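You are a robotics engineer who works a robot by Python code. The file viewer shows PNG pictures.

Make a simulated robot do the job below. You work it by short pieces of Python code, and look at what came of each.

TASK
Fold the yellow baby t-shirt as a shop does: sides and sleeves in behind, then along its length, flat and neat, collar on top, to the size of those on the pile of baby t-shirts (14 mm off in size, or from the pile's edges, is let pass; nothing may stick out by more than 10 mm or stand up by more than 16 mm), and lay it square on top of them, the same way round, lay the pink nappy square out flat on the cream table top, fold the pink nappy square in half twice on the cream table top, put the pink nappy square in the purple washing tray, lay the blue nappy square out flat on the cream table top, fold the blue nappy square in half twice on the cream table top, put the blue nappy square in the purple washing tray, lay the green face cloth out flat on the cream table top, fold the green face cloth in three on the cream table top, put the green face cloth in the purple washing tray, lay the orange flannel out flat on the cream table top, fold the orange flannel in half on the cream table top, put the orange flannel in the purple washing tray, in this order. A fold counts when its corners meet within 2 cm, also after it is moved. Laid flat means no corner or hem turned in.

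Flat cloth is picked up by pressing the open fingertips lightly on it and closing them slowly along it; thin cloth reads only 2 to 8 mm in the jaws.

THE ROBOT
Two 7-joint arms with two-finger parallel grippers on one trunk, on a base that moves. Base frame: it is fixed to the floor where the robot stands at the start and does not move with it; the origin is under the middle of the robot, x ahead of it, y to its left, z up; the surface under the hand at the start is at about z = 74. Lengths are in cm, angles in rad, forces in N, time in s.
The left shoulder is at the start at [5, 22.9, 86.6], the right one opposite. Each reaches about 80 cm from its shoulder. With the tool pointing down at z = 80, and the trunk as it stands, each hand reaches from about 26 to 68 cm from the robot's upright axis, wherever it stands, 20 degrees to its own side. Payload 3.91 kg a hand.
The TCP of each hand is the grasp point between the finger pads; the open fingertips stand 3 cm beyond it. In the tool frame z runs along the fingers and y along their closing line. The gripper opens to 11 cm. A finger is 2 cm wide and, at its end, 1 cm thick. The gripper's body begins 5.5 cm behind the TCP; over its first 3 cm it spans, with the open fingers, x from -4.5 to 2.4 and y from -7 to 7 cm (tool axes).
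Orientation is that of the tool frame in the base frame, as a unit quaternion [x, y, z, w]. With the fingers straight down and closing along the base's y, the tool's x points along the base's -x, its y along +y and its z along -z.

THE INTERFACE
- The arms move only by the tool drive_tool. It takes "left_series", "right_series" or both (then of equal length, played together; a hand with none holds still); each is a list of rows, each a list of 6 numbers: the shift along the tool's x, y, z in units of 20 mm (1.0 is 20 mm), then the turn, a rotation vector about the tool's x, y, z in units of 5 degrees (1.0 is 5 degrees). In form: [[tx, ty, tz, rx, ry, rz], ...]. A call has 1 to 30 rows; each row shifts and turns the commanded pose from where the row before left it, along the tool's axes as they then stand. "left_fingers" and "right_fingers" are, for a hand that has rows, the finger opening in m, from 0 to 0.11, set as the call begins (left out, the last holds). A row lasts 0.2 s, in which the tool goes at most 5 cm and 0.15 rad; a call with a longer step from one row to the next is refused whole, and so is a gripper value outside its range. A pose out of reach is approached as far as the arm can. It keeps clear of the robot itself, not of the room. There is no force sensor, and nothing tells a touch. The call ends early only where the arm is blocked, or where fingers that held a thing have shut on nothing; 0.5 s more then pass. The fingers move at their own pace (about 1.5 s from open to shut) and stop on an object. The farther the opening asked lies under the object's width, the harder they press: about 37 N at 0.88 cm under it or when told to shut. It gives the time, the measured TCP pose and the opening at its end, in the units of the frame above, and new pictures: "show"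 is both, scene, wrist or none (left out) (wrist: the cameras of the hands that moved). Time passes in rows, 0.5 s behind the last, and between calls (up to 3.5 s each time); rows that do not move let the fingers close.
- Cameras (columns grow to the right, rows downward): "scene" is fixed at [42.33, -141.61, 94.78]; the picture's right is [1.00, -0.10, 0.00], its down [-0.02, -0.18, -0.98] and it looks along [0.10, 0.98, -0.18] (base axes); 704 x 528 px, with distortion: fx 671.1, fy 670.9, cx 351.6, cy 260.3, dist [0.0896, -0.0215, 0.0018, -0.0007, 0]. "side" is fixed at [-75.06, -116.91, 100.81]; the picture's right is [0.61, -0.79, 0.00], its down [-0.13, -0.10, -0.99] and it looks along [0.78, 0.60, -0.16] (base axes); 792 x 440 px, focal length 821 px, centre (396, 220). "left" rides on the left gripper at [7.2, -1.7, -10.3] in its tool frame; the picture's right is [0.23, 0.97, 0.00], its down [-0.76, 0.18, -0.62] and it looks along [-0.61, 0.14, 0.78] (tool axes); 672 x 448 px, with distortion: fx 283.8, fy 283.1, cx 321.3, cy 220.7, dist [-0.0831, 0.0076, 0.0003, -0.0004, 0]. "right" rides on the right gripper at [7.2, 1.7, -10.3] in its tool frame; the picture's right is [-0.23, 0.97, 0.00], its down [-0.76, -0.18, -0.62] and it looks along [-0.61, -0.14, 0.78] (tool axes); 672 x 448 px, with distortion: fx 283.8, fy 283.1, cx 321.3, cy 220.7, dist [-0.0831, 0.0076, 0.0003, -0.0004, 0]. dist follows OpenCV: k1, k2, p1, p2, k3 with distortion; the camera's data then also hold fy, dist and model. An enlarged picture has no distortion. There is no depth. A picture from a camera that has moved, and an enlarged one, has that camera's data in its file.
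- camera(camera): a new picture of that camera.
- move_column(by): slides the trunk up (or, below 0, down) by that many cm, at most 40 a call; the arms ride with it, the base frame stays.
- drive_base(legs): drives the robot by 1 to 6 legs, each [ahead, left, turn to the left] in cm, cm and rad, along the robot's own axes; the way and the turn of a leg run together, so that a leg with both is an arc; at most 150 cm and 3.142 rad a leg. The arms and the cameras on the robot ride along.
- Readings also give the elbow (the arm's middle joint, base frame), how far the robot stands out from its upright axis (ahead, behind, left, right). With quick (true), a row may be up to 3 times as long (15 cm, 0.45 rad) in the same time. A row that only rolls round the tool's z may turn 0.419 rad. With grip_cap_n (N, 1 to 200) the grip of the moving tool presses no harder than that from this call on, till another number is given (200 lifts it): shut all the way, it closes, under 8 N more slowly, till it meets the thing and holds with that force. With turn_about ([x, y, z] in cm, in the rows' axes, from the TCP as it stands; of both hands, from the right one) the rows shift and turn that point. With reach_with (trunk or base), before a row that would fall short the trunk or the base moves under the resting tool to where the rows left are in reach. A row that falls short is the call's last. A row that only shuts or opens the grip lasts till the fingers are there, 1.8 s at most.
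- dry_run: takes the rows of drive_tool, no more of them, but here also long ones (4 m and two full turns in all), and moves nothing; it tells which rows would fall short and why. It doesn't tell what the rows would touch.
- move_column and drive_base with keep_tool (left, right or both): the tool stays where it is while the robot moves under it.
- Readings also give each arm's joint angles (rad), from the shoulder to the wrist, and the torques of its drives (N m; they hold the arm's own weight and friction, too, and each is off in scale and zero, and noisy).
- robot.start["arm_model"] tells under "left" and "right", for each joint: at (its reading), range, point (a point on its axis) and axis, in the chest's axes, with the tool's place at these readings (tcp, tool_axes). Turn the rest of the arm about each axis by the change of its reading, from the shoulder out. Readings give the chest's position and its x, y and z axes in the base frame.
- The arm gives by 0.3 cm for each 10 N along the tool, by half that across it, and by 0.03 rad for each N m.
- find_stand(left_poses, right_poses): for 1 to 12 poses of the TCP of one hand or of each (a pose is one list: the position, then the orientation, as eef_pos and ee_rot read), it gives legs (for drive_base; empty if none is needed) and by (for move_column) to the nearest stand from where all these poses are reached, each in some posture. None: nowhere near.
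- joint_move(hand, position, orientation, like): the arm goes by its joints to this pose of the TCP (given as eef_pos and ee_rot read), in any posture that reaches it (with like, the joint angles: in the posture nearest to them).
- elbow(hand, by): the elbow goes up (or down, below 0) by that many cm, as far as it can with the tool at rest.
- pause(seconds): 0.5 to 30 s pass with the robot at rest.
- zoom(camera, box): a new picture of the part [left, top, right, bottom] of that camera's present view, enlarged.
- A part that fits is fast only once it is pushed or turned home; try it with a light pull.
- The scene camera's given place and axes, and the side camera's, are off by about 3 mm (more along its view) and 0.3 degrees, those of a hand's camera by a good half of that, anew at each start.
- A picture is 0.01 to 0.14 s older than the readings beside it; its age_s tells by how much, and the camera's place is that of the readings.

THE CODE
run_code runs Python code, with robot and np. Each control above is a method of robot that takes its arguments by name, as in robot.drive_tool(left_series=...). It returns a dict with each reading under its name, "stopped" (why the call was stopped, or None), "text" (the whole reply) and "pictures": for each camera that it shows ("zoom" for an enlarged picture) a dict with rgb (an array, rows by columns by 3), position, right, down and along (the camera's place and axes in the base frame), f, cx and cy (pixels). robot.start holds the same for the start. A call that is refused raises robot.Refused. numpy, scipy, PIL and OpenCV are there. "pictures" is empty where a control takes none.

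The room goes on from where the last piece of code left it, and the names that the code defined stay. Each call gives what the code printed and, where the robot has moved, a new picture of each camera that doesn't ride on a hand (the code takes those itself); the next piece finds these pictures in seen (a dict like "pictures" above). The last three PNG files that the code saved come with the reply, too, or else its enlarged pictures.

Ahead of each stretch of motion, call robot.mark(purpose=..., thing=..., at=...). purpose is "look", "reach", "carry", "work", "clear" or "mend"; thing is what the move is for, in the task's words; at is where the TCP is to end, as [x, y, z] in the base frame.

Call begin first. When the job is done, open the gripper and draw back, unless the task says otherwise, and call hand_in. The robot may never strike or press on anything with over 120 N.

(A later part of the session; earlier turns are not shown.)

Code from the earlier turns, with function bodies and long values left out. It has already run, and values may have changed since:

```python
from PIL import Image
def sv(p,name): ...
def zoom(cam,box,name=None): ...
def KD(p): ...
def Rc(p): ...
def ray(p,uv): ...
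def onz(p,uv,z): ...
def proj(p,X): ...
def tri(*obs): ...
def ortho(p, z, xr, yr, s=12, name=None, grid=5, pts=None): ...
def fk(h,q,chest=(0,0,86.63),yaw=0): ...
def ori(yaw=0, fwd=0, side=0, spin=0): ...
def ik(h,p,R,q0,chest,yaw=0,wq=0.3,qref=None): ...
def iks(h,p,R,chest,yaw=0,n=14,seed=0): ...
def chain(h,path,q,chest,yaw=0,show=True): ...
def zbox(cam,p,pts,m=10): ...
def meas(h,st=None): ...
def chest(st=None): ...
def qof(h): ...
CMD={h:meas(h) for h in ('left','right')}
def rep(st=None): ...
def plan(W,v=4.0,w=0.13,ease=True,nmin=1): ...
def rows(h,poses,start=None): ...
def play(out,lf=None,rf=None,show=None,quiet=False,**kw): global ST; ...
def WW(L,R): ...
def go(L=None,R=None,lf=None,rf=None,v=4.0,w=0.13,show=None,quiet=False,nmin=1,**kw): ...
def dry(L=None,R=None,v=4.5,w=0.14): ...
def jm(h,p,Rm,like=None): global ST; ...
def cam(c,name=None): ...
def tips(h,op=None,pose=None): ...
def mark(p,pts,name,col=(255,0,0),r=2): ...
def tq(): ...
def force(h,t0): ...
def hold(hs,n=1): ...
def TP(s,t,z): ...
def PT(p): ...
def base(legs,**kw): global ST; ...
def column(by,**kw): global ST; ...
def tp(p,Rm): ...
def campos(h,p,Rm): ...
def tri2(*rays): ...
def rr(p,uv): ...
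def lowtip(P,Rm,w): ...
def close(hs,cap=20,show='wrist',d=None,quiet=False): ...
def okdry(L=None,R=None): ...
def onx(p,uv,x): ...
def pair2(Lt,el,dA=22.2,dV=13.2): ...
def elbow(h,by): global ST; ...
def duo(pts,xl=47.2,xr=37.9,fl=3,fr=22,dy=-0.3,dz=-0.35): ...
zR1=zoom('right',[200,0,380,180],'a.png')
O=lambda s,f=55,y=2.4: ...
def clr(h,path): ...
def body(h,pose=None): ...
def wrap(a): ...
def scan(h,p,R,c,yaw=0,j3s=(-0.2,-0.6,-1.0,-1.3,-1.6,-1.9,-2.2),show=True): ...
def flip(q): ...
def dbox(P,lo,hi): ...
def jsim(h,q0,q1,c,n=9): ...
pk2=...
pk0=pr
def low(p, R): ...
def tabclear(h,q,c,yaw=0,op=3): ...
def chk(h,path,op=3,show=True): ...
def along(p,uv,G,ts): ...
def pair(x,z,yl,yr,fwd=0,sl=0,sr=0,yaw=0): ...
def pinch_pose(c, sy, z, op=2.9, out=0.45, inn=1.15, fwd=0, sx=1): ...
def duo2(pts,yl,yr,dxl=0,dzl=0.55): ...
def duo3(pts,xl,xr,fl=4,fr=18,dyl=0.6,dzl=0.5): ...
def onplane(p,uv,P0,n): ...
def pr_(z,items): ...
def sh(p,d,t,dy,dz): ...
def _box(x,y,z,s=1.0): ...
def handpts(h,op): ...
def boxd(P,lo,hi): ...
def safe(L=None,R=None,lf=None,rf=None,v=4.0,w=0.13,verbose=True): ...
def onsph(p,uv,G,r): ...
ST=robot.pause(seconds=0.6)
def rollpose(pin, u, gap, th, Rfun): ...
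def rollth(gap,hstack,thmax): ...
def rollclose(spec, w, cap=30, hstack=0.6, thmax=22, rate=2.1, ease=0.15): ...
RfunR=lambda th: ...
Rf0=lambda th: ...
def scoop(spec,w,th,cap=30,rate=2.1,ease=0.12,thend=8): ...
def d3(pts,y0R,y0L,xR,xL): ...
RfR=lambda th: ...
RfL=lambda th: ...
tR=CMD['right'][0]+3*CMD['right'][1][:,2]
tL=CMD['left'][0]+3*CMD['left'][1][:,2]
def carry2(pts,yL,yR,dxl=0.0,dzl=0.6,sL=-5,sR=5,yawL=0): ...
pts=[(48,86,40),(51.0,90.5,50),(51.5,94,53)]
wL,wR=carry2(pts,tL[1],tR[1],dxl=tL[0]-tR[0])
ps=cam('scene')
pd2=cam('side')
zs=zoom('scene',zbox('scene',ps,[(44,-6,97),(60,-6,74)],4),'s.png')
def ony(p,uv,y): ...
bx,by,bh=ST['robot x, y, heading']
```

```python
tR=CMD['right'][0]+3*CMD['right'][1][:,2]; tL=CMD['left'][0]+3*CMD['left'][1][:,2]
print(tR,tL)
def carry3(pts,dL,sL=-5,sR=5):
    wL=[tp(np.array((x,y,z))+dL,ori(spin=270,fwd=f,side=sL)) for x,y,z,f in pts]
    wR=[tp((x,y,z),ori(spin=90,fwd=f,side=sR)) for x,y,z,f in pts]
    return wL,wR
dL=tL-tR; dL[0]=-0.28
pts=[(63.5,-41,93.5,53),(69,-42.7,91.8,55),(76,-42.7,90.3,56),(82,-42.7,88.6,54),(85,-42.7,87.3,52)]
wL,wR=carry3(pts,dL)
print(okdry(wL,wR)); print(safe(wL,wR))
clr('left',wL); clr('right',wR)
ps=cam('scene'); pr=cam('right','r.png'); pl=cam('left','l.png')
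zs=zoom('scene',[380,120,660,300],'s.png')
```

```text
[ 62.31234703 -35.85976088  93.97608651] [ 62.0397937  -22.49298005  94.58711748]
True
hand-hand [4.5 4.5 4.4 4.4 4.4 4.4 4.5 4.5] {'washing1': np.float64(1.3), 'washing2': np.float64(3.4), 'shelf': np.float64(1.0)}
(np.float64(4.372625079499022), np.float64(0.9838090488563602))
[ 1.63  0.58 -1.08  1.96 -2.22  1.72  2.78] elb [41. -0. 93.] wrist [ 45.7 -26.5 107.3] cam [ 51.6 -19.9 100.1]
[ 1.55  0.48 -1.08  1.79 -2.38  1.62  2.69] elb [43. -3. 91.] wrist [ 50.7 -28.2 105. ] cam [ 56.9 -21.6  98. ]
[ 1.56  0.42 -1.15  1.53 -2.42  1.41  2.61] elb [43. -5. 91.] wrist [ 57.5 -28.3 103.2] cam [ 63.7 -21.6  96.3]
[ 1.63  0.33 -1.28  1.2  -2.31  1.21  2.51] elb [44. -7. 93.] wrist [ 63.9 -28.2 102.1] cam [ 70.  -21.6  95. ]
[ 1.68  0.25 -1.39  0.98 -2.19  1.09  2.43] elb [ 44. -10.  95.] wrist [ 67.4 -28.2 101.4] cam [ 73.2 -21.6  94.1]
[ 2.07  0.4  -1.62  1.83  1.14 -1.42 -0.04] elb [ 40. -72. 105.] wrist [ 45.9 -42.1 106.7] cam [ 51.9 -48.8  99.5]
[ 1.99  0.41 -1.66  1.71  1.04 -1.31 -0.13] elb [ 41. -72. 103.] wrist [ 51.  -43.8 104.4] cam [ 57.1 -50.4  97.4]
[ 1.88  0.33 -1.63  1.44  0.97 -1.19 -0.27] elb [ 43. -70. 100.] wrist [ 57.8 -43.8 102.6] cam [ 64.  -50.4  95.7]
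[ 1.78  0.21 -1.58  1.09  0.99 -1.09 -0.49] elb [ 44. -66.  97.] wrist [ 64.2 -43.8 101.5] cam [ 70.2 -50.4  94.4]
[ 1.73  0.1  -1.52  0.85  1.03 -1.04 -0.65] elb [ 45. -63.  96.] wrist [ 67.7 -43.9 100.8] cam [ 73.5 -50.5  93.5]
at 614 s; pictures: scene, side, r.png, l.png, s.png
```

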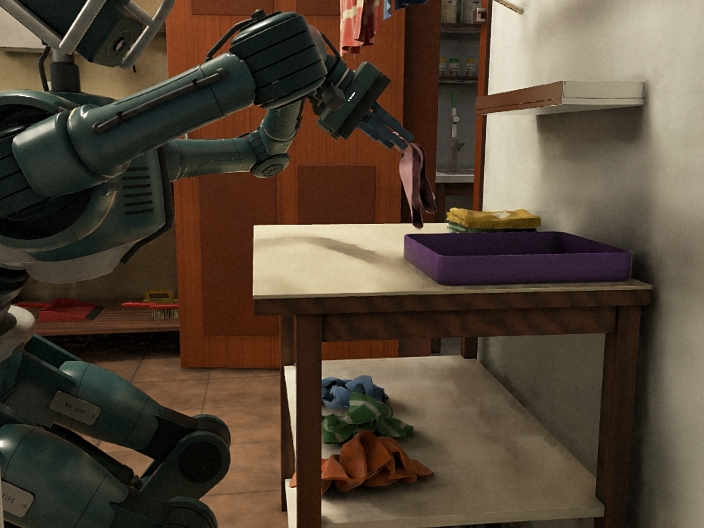

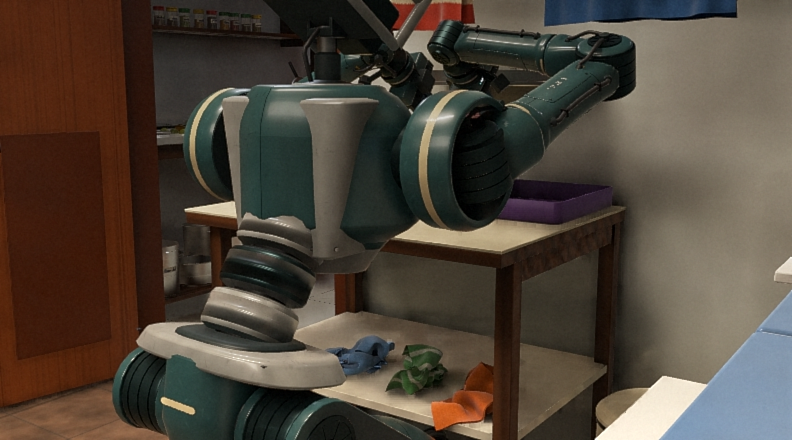

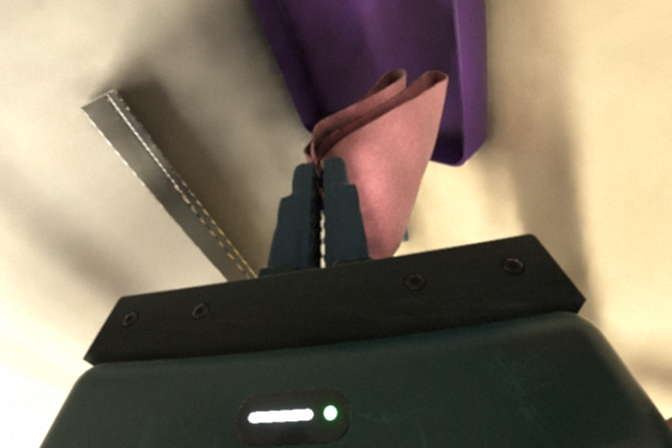

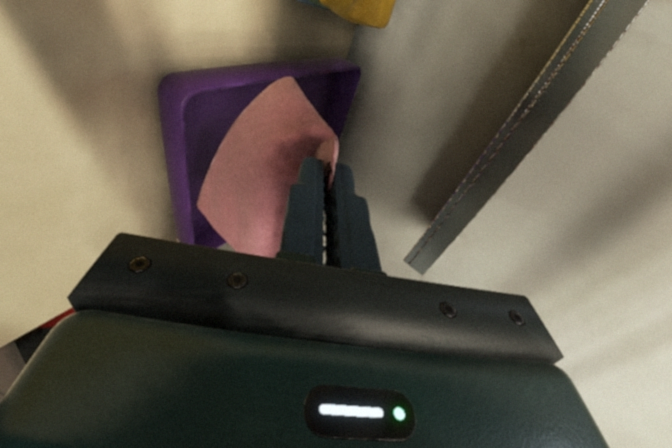

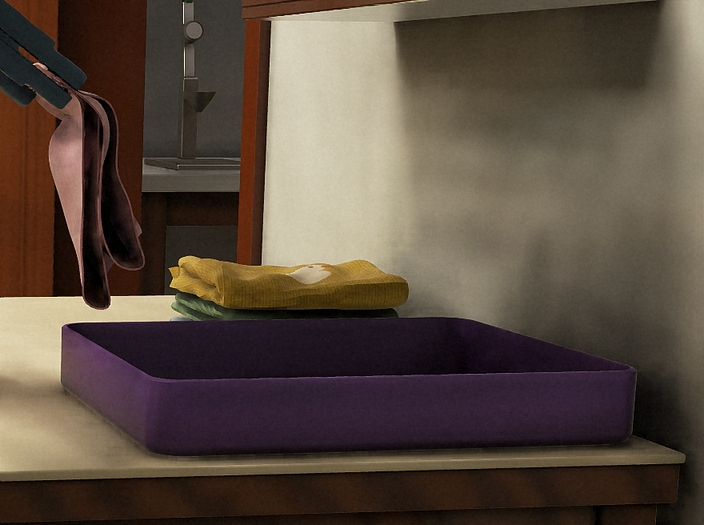

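```python
pts=[(63.3,-40.5,93.0,55),(68,-42.7,90.6,57),(76,-42.7,89.2,57),(81,-42.7,88.0,54),(83.8,-42.7,86.8,51)]
wL,wR=carry3(pts,dL)
ok=okdry(wL,wR); s_=safe(wL,wR); print(ok,s_)
if ok and s_[1]>1.9:
    robot.mark(purpose='carry',thing='pink nappy square',at=[81.5,-42.9,88.7])
    go(wL,wR,v=2.0)
    pr=cam('right','r.png'); pl=cam('left','l.png')
    zs=zoom('scene',[440,120,660,300],'s.png')
```

```text
hand-hand [4.4 4.4 4.3 4.3 4.3 4.4 4.5 4.5] {'washing1': np.float64(2.4), 'washing2': np.float64(5.0), 'shelf': np.float64(1.9)}
True (np.float64(4.339364812511387), np.float64(1.8650242521801303))
at 614 s; pictures: scene, side
```

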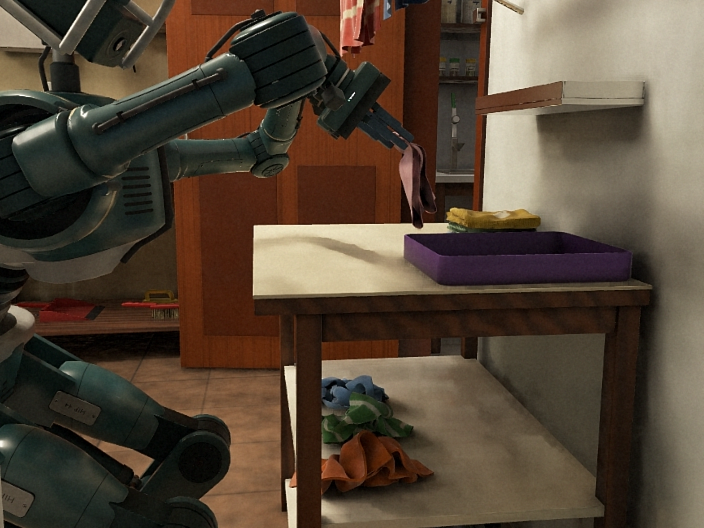

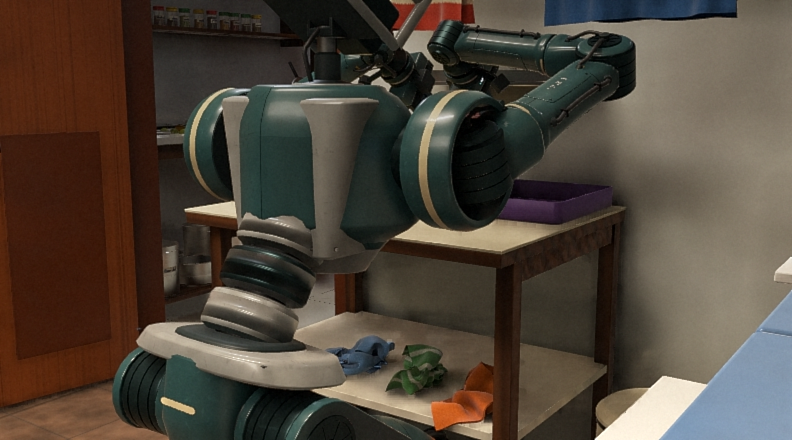

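```python
pts=[(63.3,-40.5,93.0,55),(68,-42.7,90.6,57),(76,-42.7,89.2,57),(81,-42.7,87.9,54),(83.4,-42.7,86.7,51)]
wL,wR=carry3(pts,dL)
ok=okdry(wL,wR); s_=safe(wL,wR); print(ok,s_)
if ok and s_[1]>1.9:
    robot.mark(purpose='carry',thing='pink nappy square',at=[81.1,-42.9,88.6])
    go(wL,wR,v=2.0)
    pr=cam('right','r.png'); pl=cam('left','l.png')
    zs=zoom('scene',[440,120,660,300],'s.png')
```

```text
hand-hand [4.4 4.4 4.3 4.3 4.3 4.4 4.5 4.5] {'washing1': np.float64(2.4), 'washing2': np.float64(5.0), 'shelf': np.float64(2.2)}
True (np.float64(4.339364812511387), np.float64(2.2007352265617586))
left [ 80.76 -29.1   89.18] d [-0.03  0.07 -0.01] 0.3deg open 0.39 q [ 1.55  0.26 -1.15  1.08 -2.36  1.23  2.39] elb [45. -9. 91.]
right [ 81.04 -42.84  88.68] d [-0.03  0.02  0.1 ] 0.4deg open 0.39 q [ 1.74  0.16 -1.54  0.97  1.02 -1.07 -0.58] elb [ 44. -64.  96.]
t 617.8 chest [9.08, -38.3, 91.01] stopped None
at 618 s; pictures: scene, side, r.png, l.png, s.png
```

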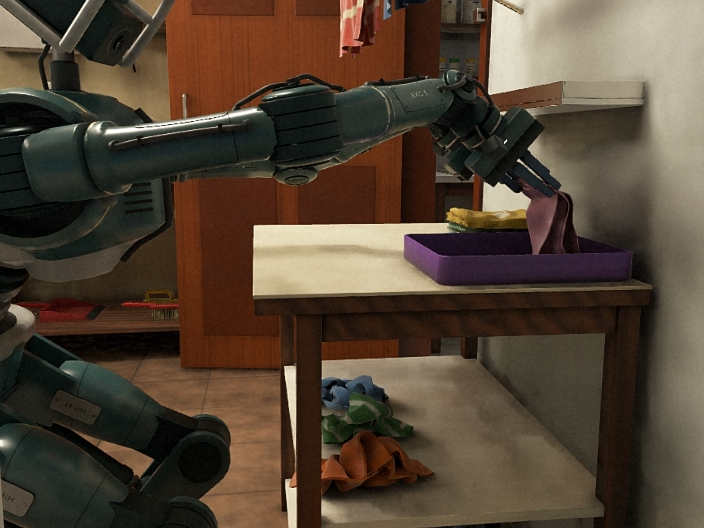

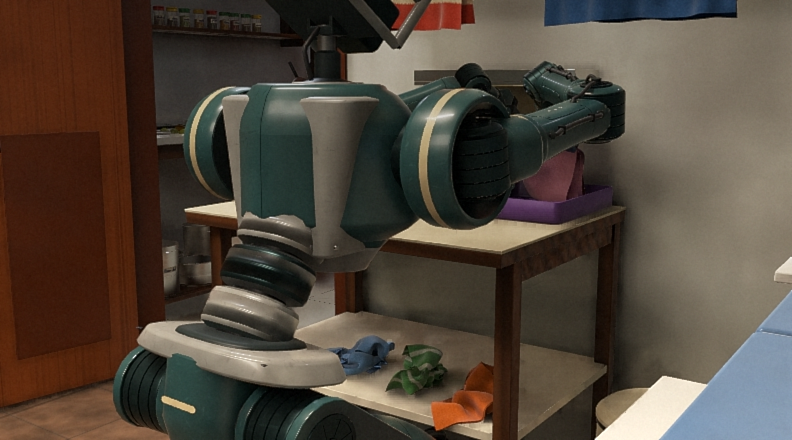

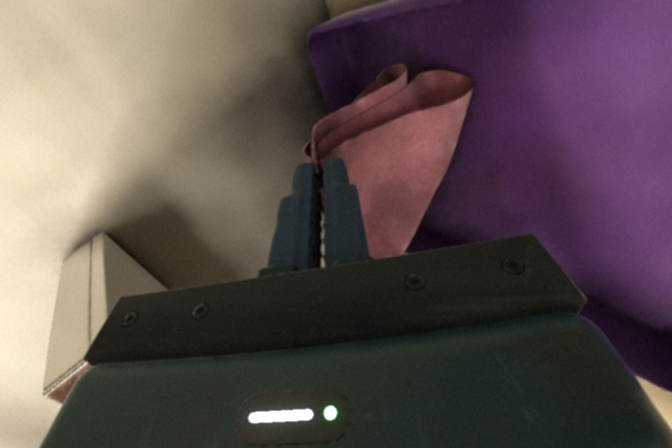

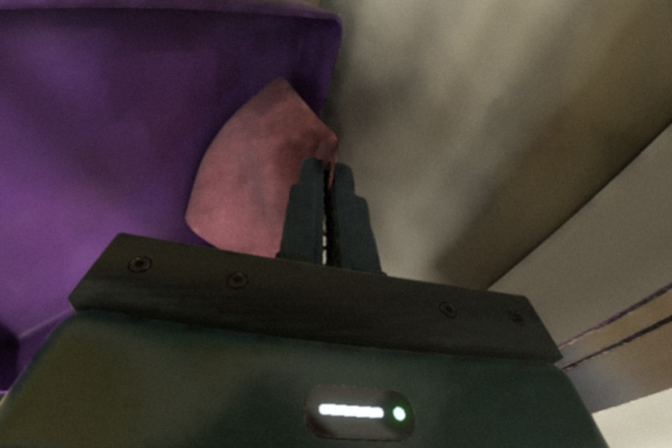

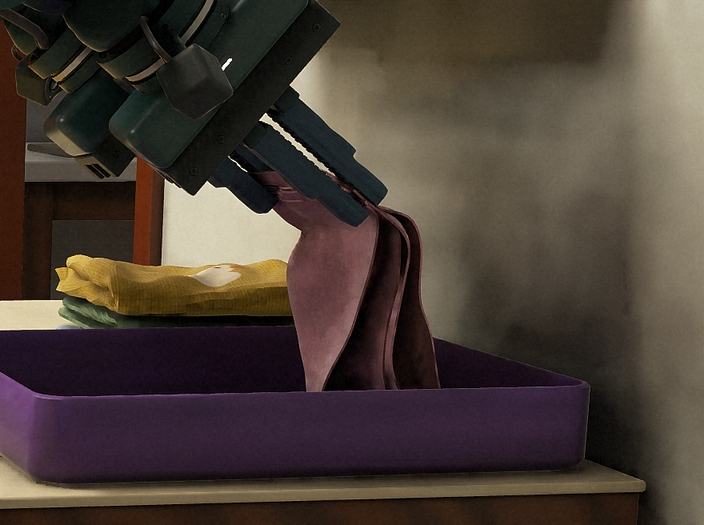

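```python
pts=[(81.7,-42.7,85.6,48),(79.2,-42.7,83.0,42),(76.3,-42.7,80.0,34),(73.6,-42.7,77.4,27),(72.0,-42.7,75.9,24)]
wL,wR=carry3(pts,dL)
ok=okdry(wL,wR); s_=safe(wL,wR); print(ok,s_)
if ok and s_[1]>1.9:
    robot.mark(purpose='carry',thing='pink nappy square',at=[70.8,-42.9,78.6])
    go(wL,wR,v=1.5)
    pr=cam('right','r.png'); pl=cam('left','l.png')
    zs=zoom('scene',[400,160,620,300],'s.png')
```

```text
hand-hand [4.6 4.8 5.1 5.3 5.4] {'shelf': np.float64(3.7)}
True (np.float64(4.627343949781923), np.float64(3.737940153853242))
left [ 70.39 -29.04  79.22] d [-0.11  0.05 -0.02] 0.2deg open 0.39 q [ 1.41  0.36 -1.12  1.34 -2.09  1.58  2.44] elb [44. -6. 87.]
right [ 70.8  -42.96  78.68] d [ 0.02 -0.02  0.05] 0.2deg open 0.39 q [ 1.64  0.28 -1.52  1.23  1.32 -1.35 -0.58] elb [ 44. -68.  93.]
t 620.6 chest [9.07, -38.32, 90.79] stopped None
at 621 s; pictures: scene, side, r.png, l.png, s.png
```

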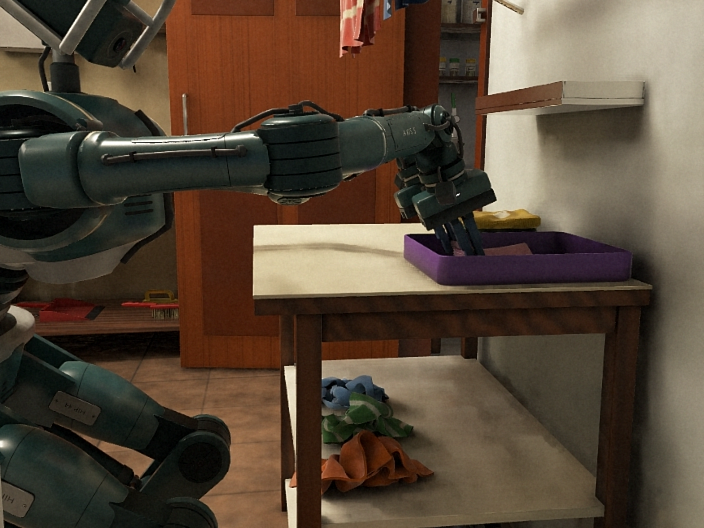

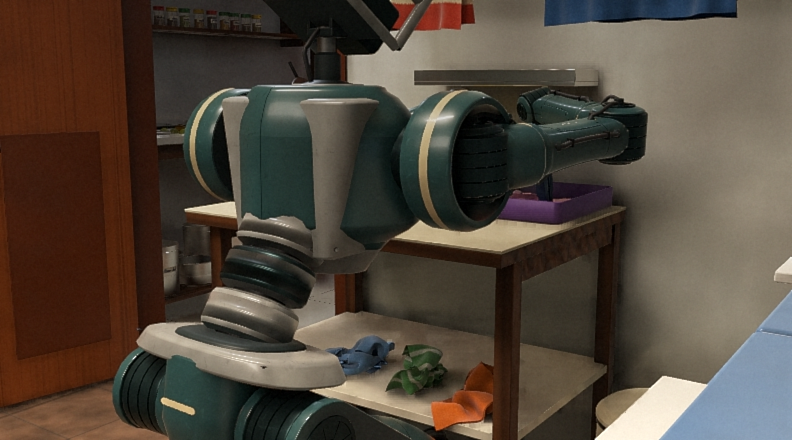

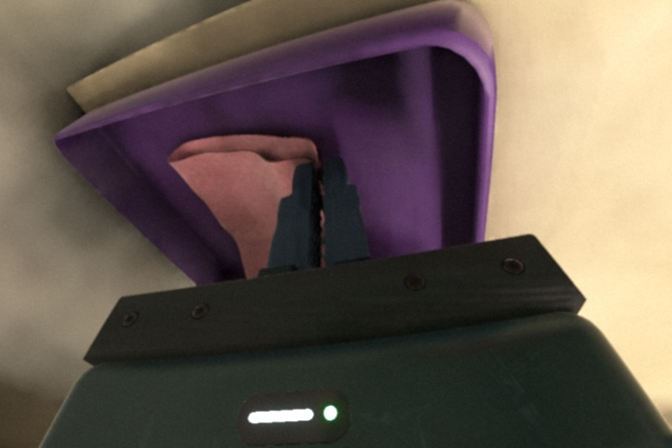

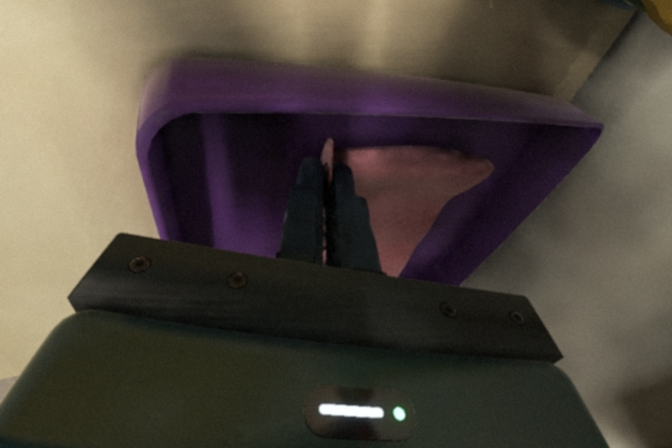

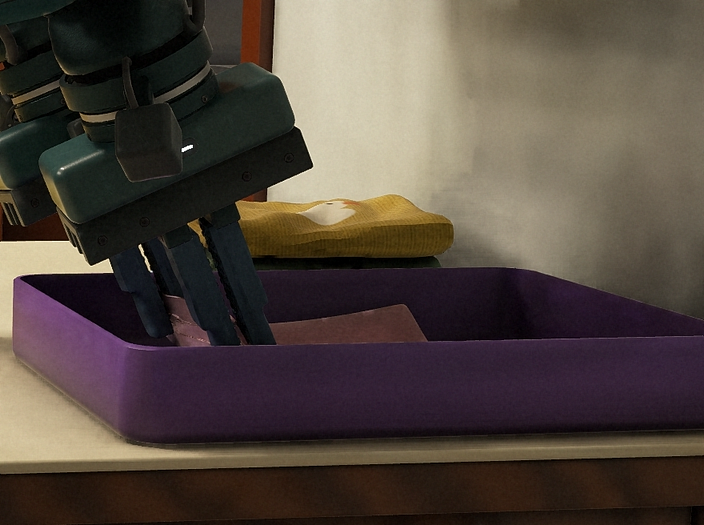

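```python
robot.mark(purpose='clear',thing='pink nappy square',at=[66,-42.9,87])
def rel(hs,u,steps,op=2.0,n0=2,**kw):
    out={}
    for h in hs:
        p,Rm=CMD[h]; out[h]=[(p,Rm)]*n0+[(p+np.array(u)*a+[0,0,b],Rm) for a,b in steps]
    play(out,lf=op if 'left' in hs else None,rf=op if 'right' in hs else None,grip_cap_n=200,**kw)
rel(['left','right'],(-1,0,0),[(0.4,0.35),(0.9,0.65),(1.6,0.95),(2.1,1.3),(2.4,2.4),(2.5,4.2),(2.6,6.0),(2.7,7.0)],op=2.0)
pr=cam('right','r.png'); pl=cam('left','l.png')
zs=zoom('scene',[400,160,620,300],'s.png')
```

```text
left [ 67.73 -29.02  86.3 ] d [-0.07  0.07  0.06] 0.2deg open 1.99 q [ 1.52  0.37 -1.06  1.41 -2.02  1.73  2.49] elb [44. -6. 90.]
right [ 68.04 -42.91  85.73] d [-0.04  0.03  0.1 ] 0.2deg open 1.99 q [ 1.76  0.3  -1.46  1.32  1.4  -1.48 -0.54] elb [ 44. -69.  97.]
t 623.3 chest [9.08, -38.32, 90.82] stopped None
at 623 s; pictures: scene, side, r.png, l.png, s.png
```

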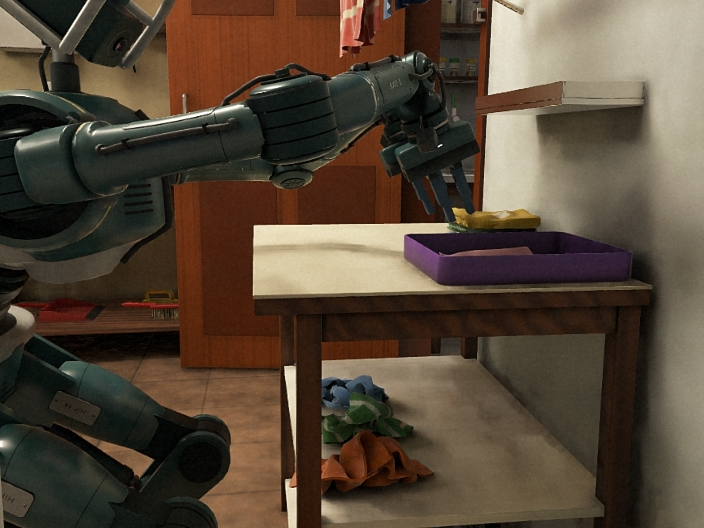

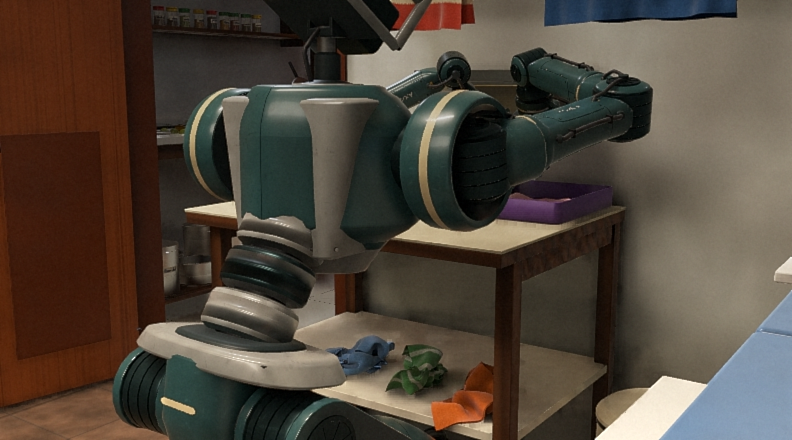

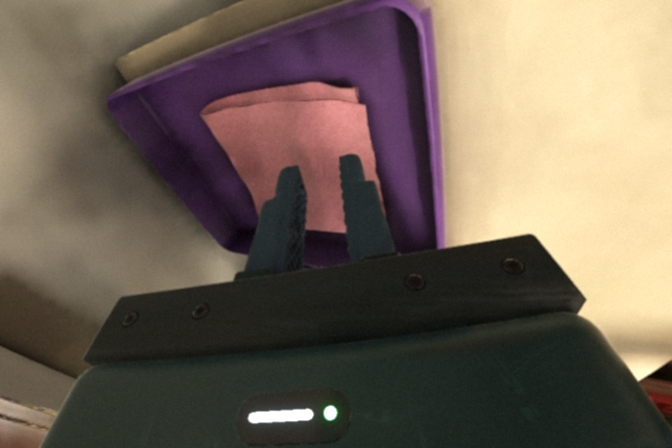

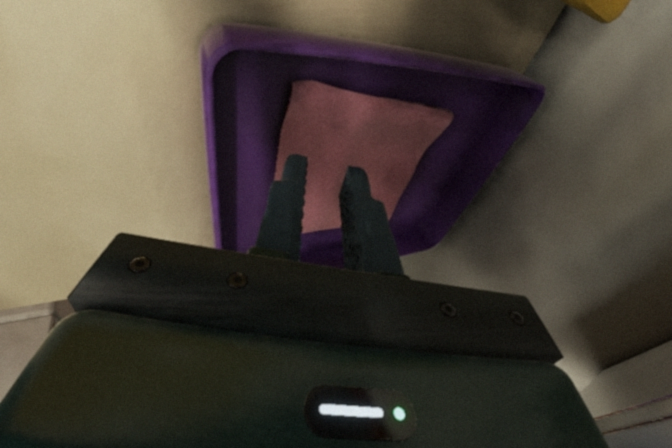

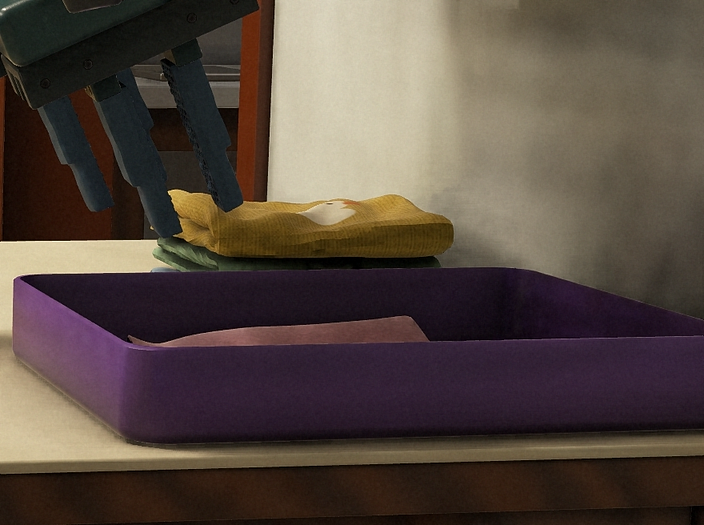

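```python
zr=zoom('right',[190,50,400,190],'r.png')
zr2=zoom('right',[320,70,390,120],'r2.png')
ortho(zr,75,(64,92),(-50,-24),s=22,name='o.png')
```

```text
at 623 s; pictures: r.png, r2.png, o.png
```

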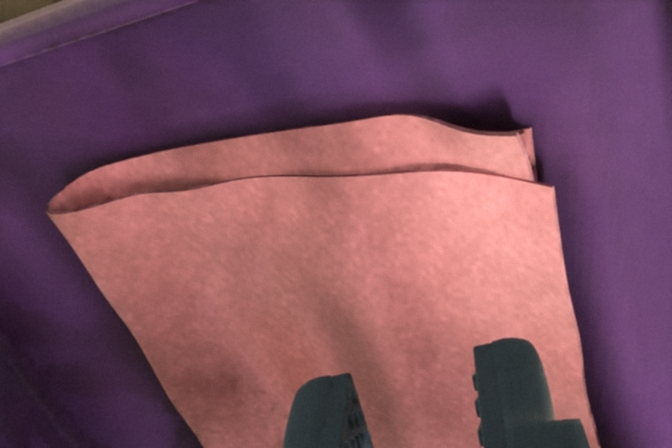

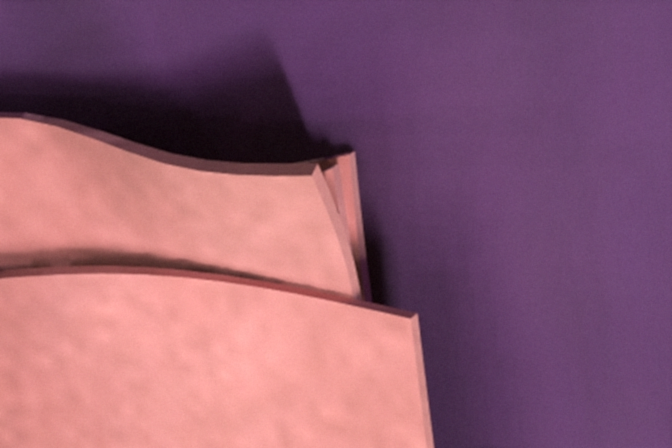

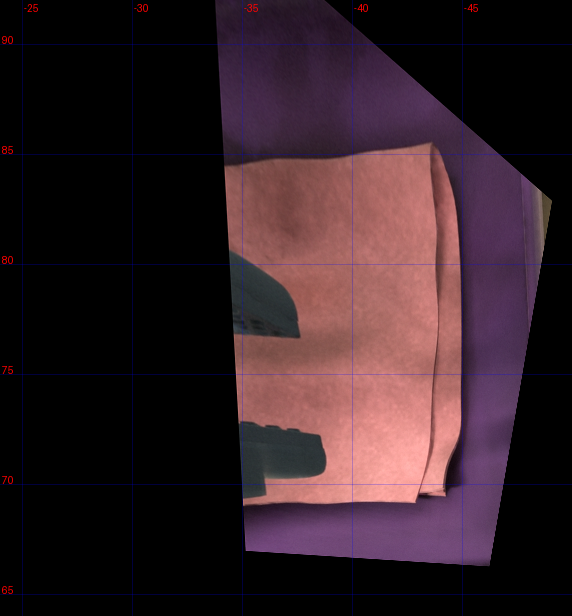

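```python
import linecache
ks=sorted([k for k in linecache.cache if k.startswith('code')],key=lambda s:int(s[4:]))
print(ks[0],ks[-1],len(ks))
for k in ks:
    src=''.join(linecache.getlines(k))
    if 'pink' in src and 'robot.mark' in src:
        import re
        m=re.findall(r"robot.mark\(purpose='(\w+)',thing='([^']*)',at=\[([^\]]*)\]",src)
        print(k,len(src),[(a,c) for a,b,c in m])
```

```text
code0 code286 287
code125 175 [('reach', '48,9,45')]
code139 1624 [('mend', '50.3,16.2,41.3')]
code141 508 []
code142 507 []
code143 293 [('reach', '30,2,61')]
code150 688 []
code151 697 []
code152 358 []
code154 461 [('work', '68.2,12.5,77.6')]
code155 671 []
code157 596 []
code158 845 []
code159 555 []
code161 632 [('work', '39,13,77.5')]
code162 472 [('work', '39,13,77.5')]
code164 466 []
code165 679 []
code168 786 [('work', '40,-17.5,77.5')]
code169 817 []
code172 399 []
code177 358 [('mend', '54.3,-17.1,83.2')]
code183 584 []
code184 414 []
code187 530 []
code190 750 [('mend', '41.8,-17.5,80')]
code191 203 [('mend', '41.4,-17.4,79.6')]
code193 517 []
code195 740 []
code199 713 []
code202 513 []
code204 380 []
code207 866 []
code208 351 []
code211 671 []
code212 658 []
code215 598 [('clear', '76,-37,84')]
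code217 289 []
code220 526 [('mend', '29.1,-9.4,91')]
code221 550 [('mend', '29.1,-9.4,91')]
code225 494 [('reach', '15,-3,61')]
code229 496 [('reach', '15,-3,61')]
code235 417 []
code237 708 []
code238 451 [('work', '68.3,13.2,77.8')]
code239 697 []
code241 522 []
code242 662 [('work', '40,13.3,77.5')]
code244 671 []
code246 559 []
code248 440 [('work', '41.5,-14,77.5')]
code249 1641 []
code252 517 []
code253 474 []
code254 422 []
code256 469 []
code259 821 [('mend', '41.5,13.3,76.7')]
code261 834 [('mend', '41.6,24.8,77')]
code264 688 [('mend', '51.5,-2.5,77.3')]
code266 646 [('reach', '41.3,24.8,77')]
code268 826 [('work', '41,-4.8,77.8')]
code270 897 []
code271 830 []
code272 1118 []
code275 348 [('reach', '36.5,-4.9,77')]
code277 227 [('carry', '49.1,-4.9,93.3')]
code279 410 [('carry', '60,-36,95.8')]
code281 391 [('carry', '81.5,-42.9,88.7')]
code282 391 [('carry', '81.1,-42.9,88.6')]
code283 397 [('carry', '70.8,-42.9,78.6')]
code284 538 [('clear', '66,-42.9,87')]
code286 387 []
at 623 s; pictures: none, as the robot has not moved
```

```python
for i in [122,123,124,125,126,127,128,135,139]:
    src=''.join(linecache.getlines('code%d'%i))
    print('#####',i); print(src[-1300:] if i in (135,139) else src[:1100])
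ps=cam('scene'); pd2=cam('side')
zS=zoom('scene',[290,355,450,505],'s.png'); zD=zoom('side',[295,320,505,440],'d.png'); zD2=zoom('side',[300,325,405,390],'d2.png')
```

```text
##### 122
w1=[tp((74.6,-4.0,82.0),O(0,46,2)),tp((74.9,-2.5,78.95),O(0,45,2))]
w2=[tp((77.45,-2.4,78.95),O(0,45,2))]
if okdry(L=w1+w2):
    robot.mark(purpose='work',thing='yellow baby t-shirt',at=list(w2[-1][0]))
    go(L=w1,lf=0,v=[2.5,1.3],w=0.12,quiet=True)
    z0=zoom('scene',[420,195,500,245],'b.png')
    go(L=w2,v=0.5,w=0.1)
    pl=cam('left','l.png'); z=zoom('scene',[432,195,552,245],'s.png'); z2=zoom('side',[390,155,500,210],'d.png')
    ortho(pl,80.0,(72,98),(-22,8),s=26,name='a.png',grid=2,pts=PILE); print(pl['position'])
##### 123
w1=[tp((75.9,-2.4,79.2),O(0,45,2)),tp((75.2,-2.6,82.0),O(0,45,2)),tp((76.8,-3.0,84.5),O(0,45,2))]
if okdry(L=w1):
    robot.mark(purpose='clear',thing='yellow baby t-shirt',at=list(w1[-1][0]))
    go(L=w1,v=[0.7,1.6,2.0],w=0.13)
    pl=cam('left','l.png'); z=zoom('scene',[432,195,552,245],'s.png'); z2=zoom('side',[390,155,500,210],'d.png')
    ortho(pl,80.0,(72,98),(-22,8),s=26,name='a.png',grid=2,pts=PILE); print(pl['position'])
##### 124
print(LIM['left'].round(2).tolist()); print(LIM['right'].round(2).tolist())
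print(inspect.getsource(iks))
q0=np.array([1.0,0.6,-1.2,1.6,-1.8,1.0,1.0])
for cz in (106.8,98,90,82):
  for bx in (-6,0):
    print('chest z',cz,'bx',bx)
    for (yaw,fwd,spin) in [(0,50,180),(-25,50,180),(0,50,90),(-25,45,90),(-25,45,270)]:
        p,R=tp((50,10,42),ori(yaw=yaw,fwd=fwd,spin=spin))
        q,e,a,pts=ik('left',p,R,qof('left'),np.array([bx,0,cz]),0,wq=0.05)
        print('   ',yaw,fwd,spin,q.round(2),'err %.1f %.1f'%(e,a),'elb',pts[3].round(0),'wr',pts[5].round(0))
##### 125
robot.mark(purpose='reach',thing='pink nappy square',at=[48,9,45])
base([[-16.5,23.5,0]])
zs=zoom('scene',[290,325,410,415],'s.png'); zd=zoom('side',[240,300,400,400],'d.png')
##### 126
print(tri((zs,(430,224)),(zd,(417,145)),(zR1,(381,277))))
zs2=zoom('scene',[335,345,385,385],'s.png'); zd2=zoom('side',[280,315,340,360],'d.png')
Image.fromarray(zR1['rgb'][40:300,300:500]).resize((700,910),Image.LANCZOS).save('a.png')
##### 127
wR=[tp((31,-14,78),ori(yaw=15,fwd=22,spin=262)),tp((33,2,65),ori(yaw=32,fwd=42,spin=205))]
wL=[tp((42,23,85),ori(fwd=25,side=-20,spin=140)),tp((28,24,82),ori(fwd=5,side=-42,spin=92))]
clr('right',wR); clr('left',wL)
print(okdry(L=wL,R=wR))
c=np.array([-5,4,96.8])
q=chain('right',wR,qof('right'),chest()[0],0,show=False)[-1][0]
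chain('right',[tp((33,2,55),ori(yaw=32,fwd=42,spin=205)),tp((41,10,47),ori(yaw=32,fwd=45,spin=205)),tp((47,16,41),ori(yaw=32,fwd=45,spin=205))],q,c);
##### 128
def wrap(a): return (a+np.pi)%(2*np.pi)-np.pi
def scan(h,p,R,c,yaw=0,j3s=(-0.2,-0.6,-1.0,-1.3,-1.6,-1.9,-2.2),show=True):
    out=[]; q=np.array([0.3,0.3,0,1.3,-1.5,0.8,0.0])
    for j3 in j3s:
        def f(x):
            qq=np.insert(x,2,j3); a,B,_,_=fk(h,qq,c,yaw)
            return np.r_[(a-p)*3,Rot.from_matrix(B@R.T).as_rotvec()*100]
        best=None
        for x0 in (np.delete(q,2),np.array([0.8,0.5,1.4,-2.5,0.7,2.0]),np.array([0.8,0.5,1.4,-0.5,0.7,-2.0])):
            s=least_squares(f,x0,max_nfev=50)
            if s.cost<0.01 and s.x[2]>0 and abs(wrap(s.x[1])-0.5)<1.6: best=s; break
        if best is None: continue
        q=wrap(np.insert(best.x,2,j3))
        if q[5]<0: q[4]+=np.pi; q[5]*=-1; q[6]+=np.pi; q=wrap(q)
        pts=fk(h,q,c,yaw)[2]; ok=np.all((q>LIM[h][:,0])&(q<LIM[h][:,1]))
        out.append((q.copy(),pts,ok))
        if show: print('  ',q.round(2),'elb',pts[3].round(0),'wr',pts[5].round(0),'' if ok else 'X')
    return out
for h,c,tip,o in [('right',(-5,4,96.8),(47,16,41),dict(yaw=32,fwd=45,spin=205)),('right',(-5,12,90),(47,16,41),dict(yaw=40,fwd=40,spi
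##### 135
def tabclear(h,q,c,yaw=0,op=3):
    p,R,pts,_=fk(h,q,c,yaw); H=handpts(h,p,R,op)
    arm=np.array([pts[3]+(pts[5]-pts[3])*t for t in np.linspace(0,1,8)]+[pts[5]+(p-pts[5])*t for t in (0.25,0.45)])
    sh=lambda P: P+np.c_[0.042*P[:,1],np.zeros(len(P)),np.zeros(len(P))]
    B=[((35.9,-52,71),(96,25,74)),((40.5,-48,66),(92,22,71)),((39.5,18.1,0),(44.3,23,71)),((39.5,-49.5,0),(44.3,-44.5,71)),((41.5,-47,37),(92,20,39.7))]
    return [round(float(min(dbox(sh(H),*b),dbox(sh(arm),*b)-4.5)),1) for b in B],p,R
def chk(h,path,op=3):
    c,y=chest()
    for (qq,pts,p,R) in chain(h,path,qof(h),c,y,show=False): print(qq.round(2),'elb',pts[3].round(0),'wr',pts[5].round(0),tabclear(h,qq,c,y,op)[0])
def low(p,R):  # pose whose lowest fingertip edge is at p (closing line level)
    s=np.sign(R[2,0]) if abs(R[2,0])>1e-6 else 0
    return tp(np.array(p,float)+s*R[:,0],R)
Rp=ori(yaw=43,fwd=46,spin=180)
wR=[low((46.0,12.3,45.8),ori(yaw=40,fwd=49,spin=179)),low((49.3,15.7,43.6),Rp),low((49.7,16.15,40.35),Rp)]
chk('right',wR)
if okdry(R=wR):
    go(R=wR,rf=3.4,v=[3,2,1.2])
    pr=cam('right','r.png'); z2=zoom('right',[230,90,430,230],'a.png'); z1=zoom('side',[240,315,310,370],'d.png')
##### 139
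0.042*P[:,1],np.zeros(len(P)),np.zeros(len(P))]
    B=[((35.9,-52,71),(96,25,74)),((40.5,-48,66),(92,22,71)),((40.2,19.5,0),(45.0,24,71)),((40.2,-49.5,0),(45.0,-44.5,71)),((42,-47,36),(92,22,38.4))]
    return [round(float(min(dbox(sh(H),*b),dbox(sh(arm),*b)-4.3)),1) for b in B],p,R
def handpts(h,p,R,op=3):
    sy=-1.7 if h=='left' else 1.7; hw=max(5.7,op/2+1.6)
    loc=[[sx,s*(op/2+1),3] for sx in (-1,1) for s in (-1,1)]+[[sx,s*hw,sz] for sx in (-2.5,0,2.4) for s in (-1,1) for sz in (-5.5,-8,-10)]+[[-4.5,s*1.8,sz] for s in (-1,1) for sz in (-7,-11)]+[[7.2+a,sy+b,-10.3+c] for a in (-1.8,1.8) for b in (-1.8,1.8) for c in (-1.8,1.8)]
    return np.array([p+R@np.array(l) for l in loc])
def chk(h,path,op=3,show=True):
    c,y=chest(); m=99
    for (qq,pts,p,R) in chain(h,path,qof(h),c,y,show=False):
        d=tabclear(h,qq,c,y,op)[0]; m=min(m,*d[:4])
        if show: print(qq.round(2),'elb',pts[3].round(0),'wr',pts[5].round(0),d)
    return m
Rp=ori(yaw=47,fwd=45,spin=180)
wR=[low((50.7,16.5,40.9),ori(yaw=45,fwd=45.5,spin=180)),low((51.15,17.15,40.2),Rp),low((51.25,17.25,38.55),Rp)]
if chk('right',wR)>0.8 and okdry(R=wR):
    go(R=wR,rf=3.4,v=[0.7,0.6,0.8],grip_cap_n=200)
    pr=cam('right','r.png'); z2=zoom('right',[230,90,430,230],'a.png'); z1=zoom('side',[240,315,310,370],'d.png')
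at 623 s; pictures: s.png, d.png, d2.png
```

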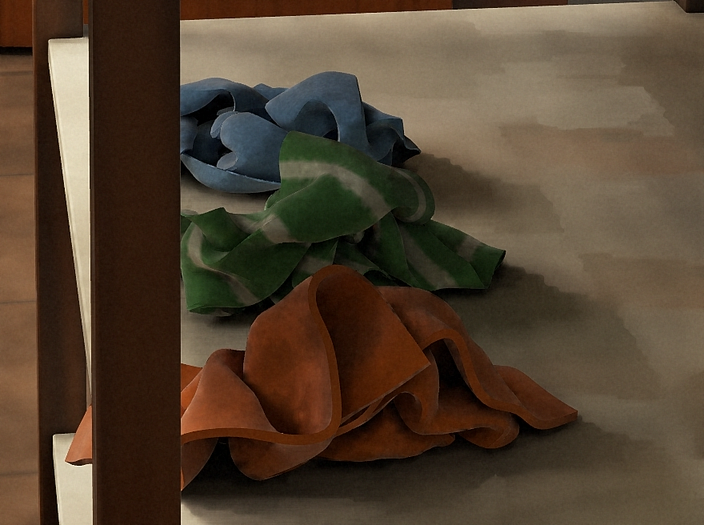

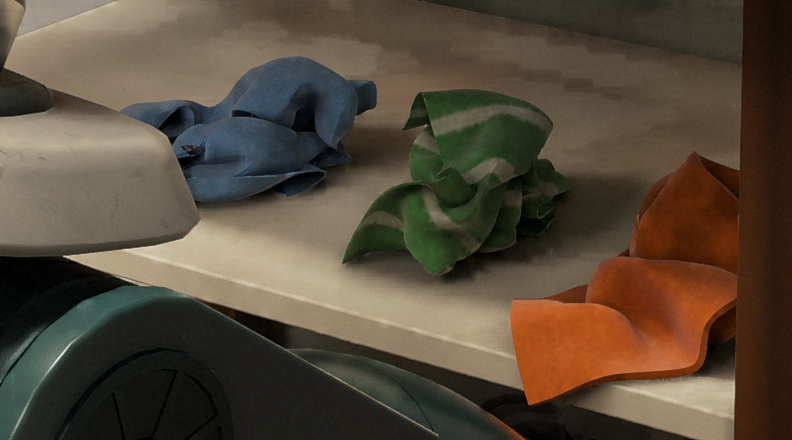

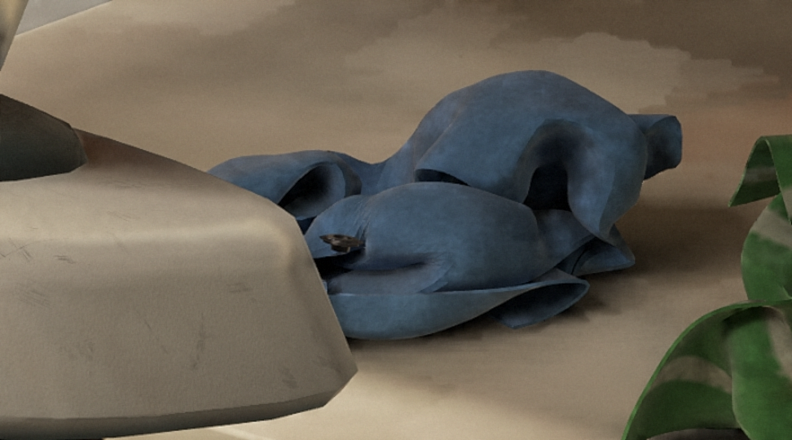

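```python
zz=zoom('side',[330,350,362,372],'d.png')
Image.fromarray(pk2['rgb'][40:260,440:672]).resize((928,880),Image.LANCZOS).save('a.png')
sv(zR1,'b.png')
```

```text
at 623 s; pictures: d.png, a.png, b.png
```

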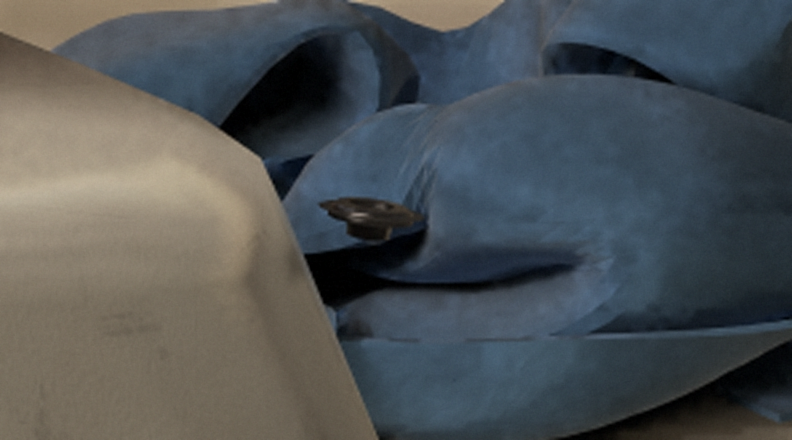

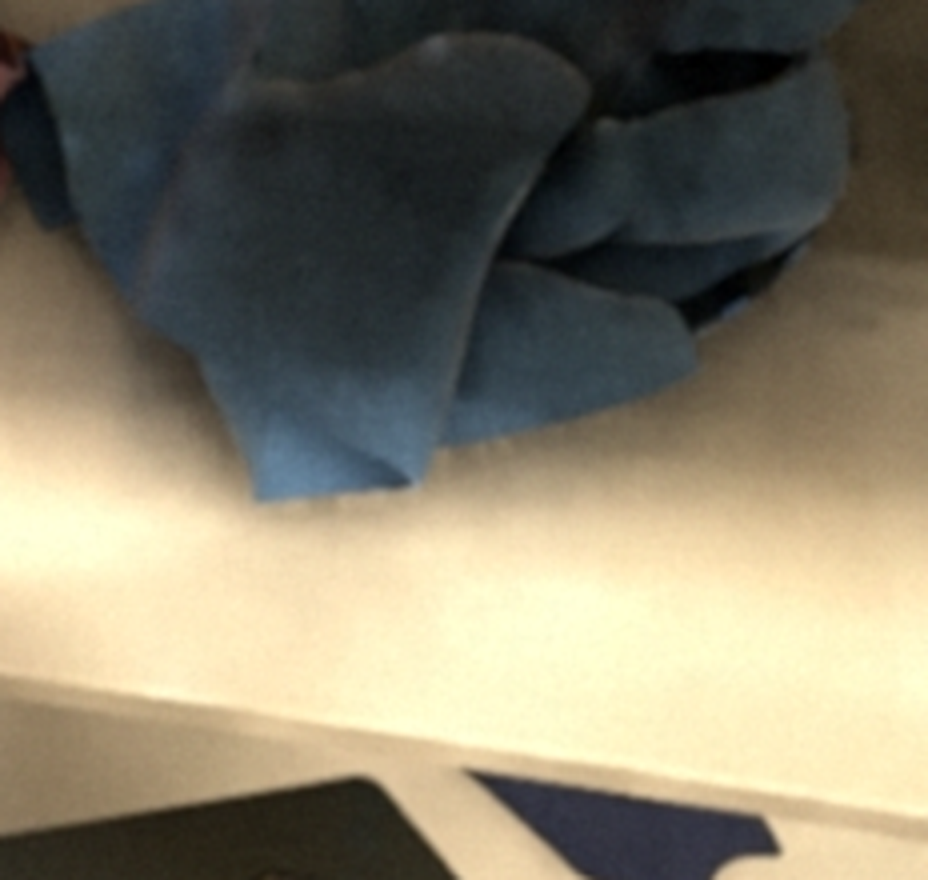

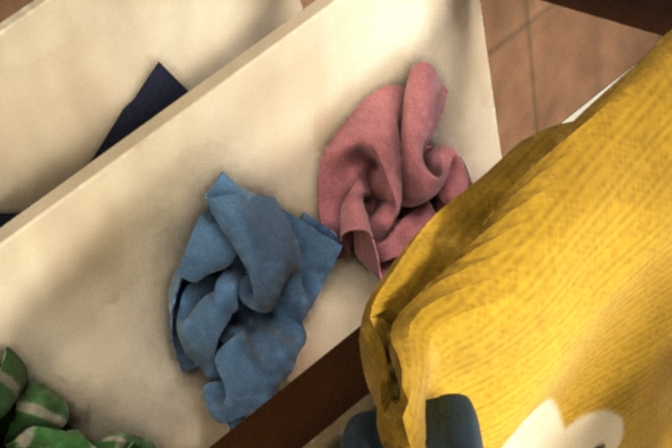

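```python
robot.mark(purpose='reach',thing='blue nappy square',at=[45,-2,41.5])
bx,by,bh=ST['robot x, y, heading']
base([[-6.0-bx,-9.0-by,-bh]])
ps=cam('scene'); pd2=cam('side')
zD2=zoom('side',[300,325,405,390],'d2.png')
print(tri((zR1,(222,172)),(pk0,(445,64)),(pk2,(505,164))))
```

```text
[-6.0, -9.14, 0.0] [62.0, 30.0, 40.0, 37.0]
left [52.42 -0.   86.24] d [0. 0. 0.] 0.0deg open 1.99 q [ 1.52  0.37 -1.06  1.41 -2.02  1.72  2.49] elb [28. 23. 90.]
right [ 52.78 -13.88  85.73] d [0. 0. 0.] 0.0deg open 1.99 q [ 1.76  0.3  -1.46  1.31  1.4  -1.48 -0.54] elb [ 28. -40.  97.]
t 626.5 chest [-6.24, -9.29, 90.79] stopped None
(array([45.92, -1.32, 41.11]), [0.13, 0.3, 0.18])
at 626 s; pictures: scene, side, d2.png
```

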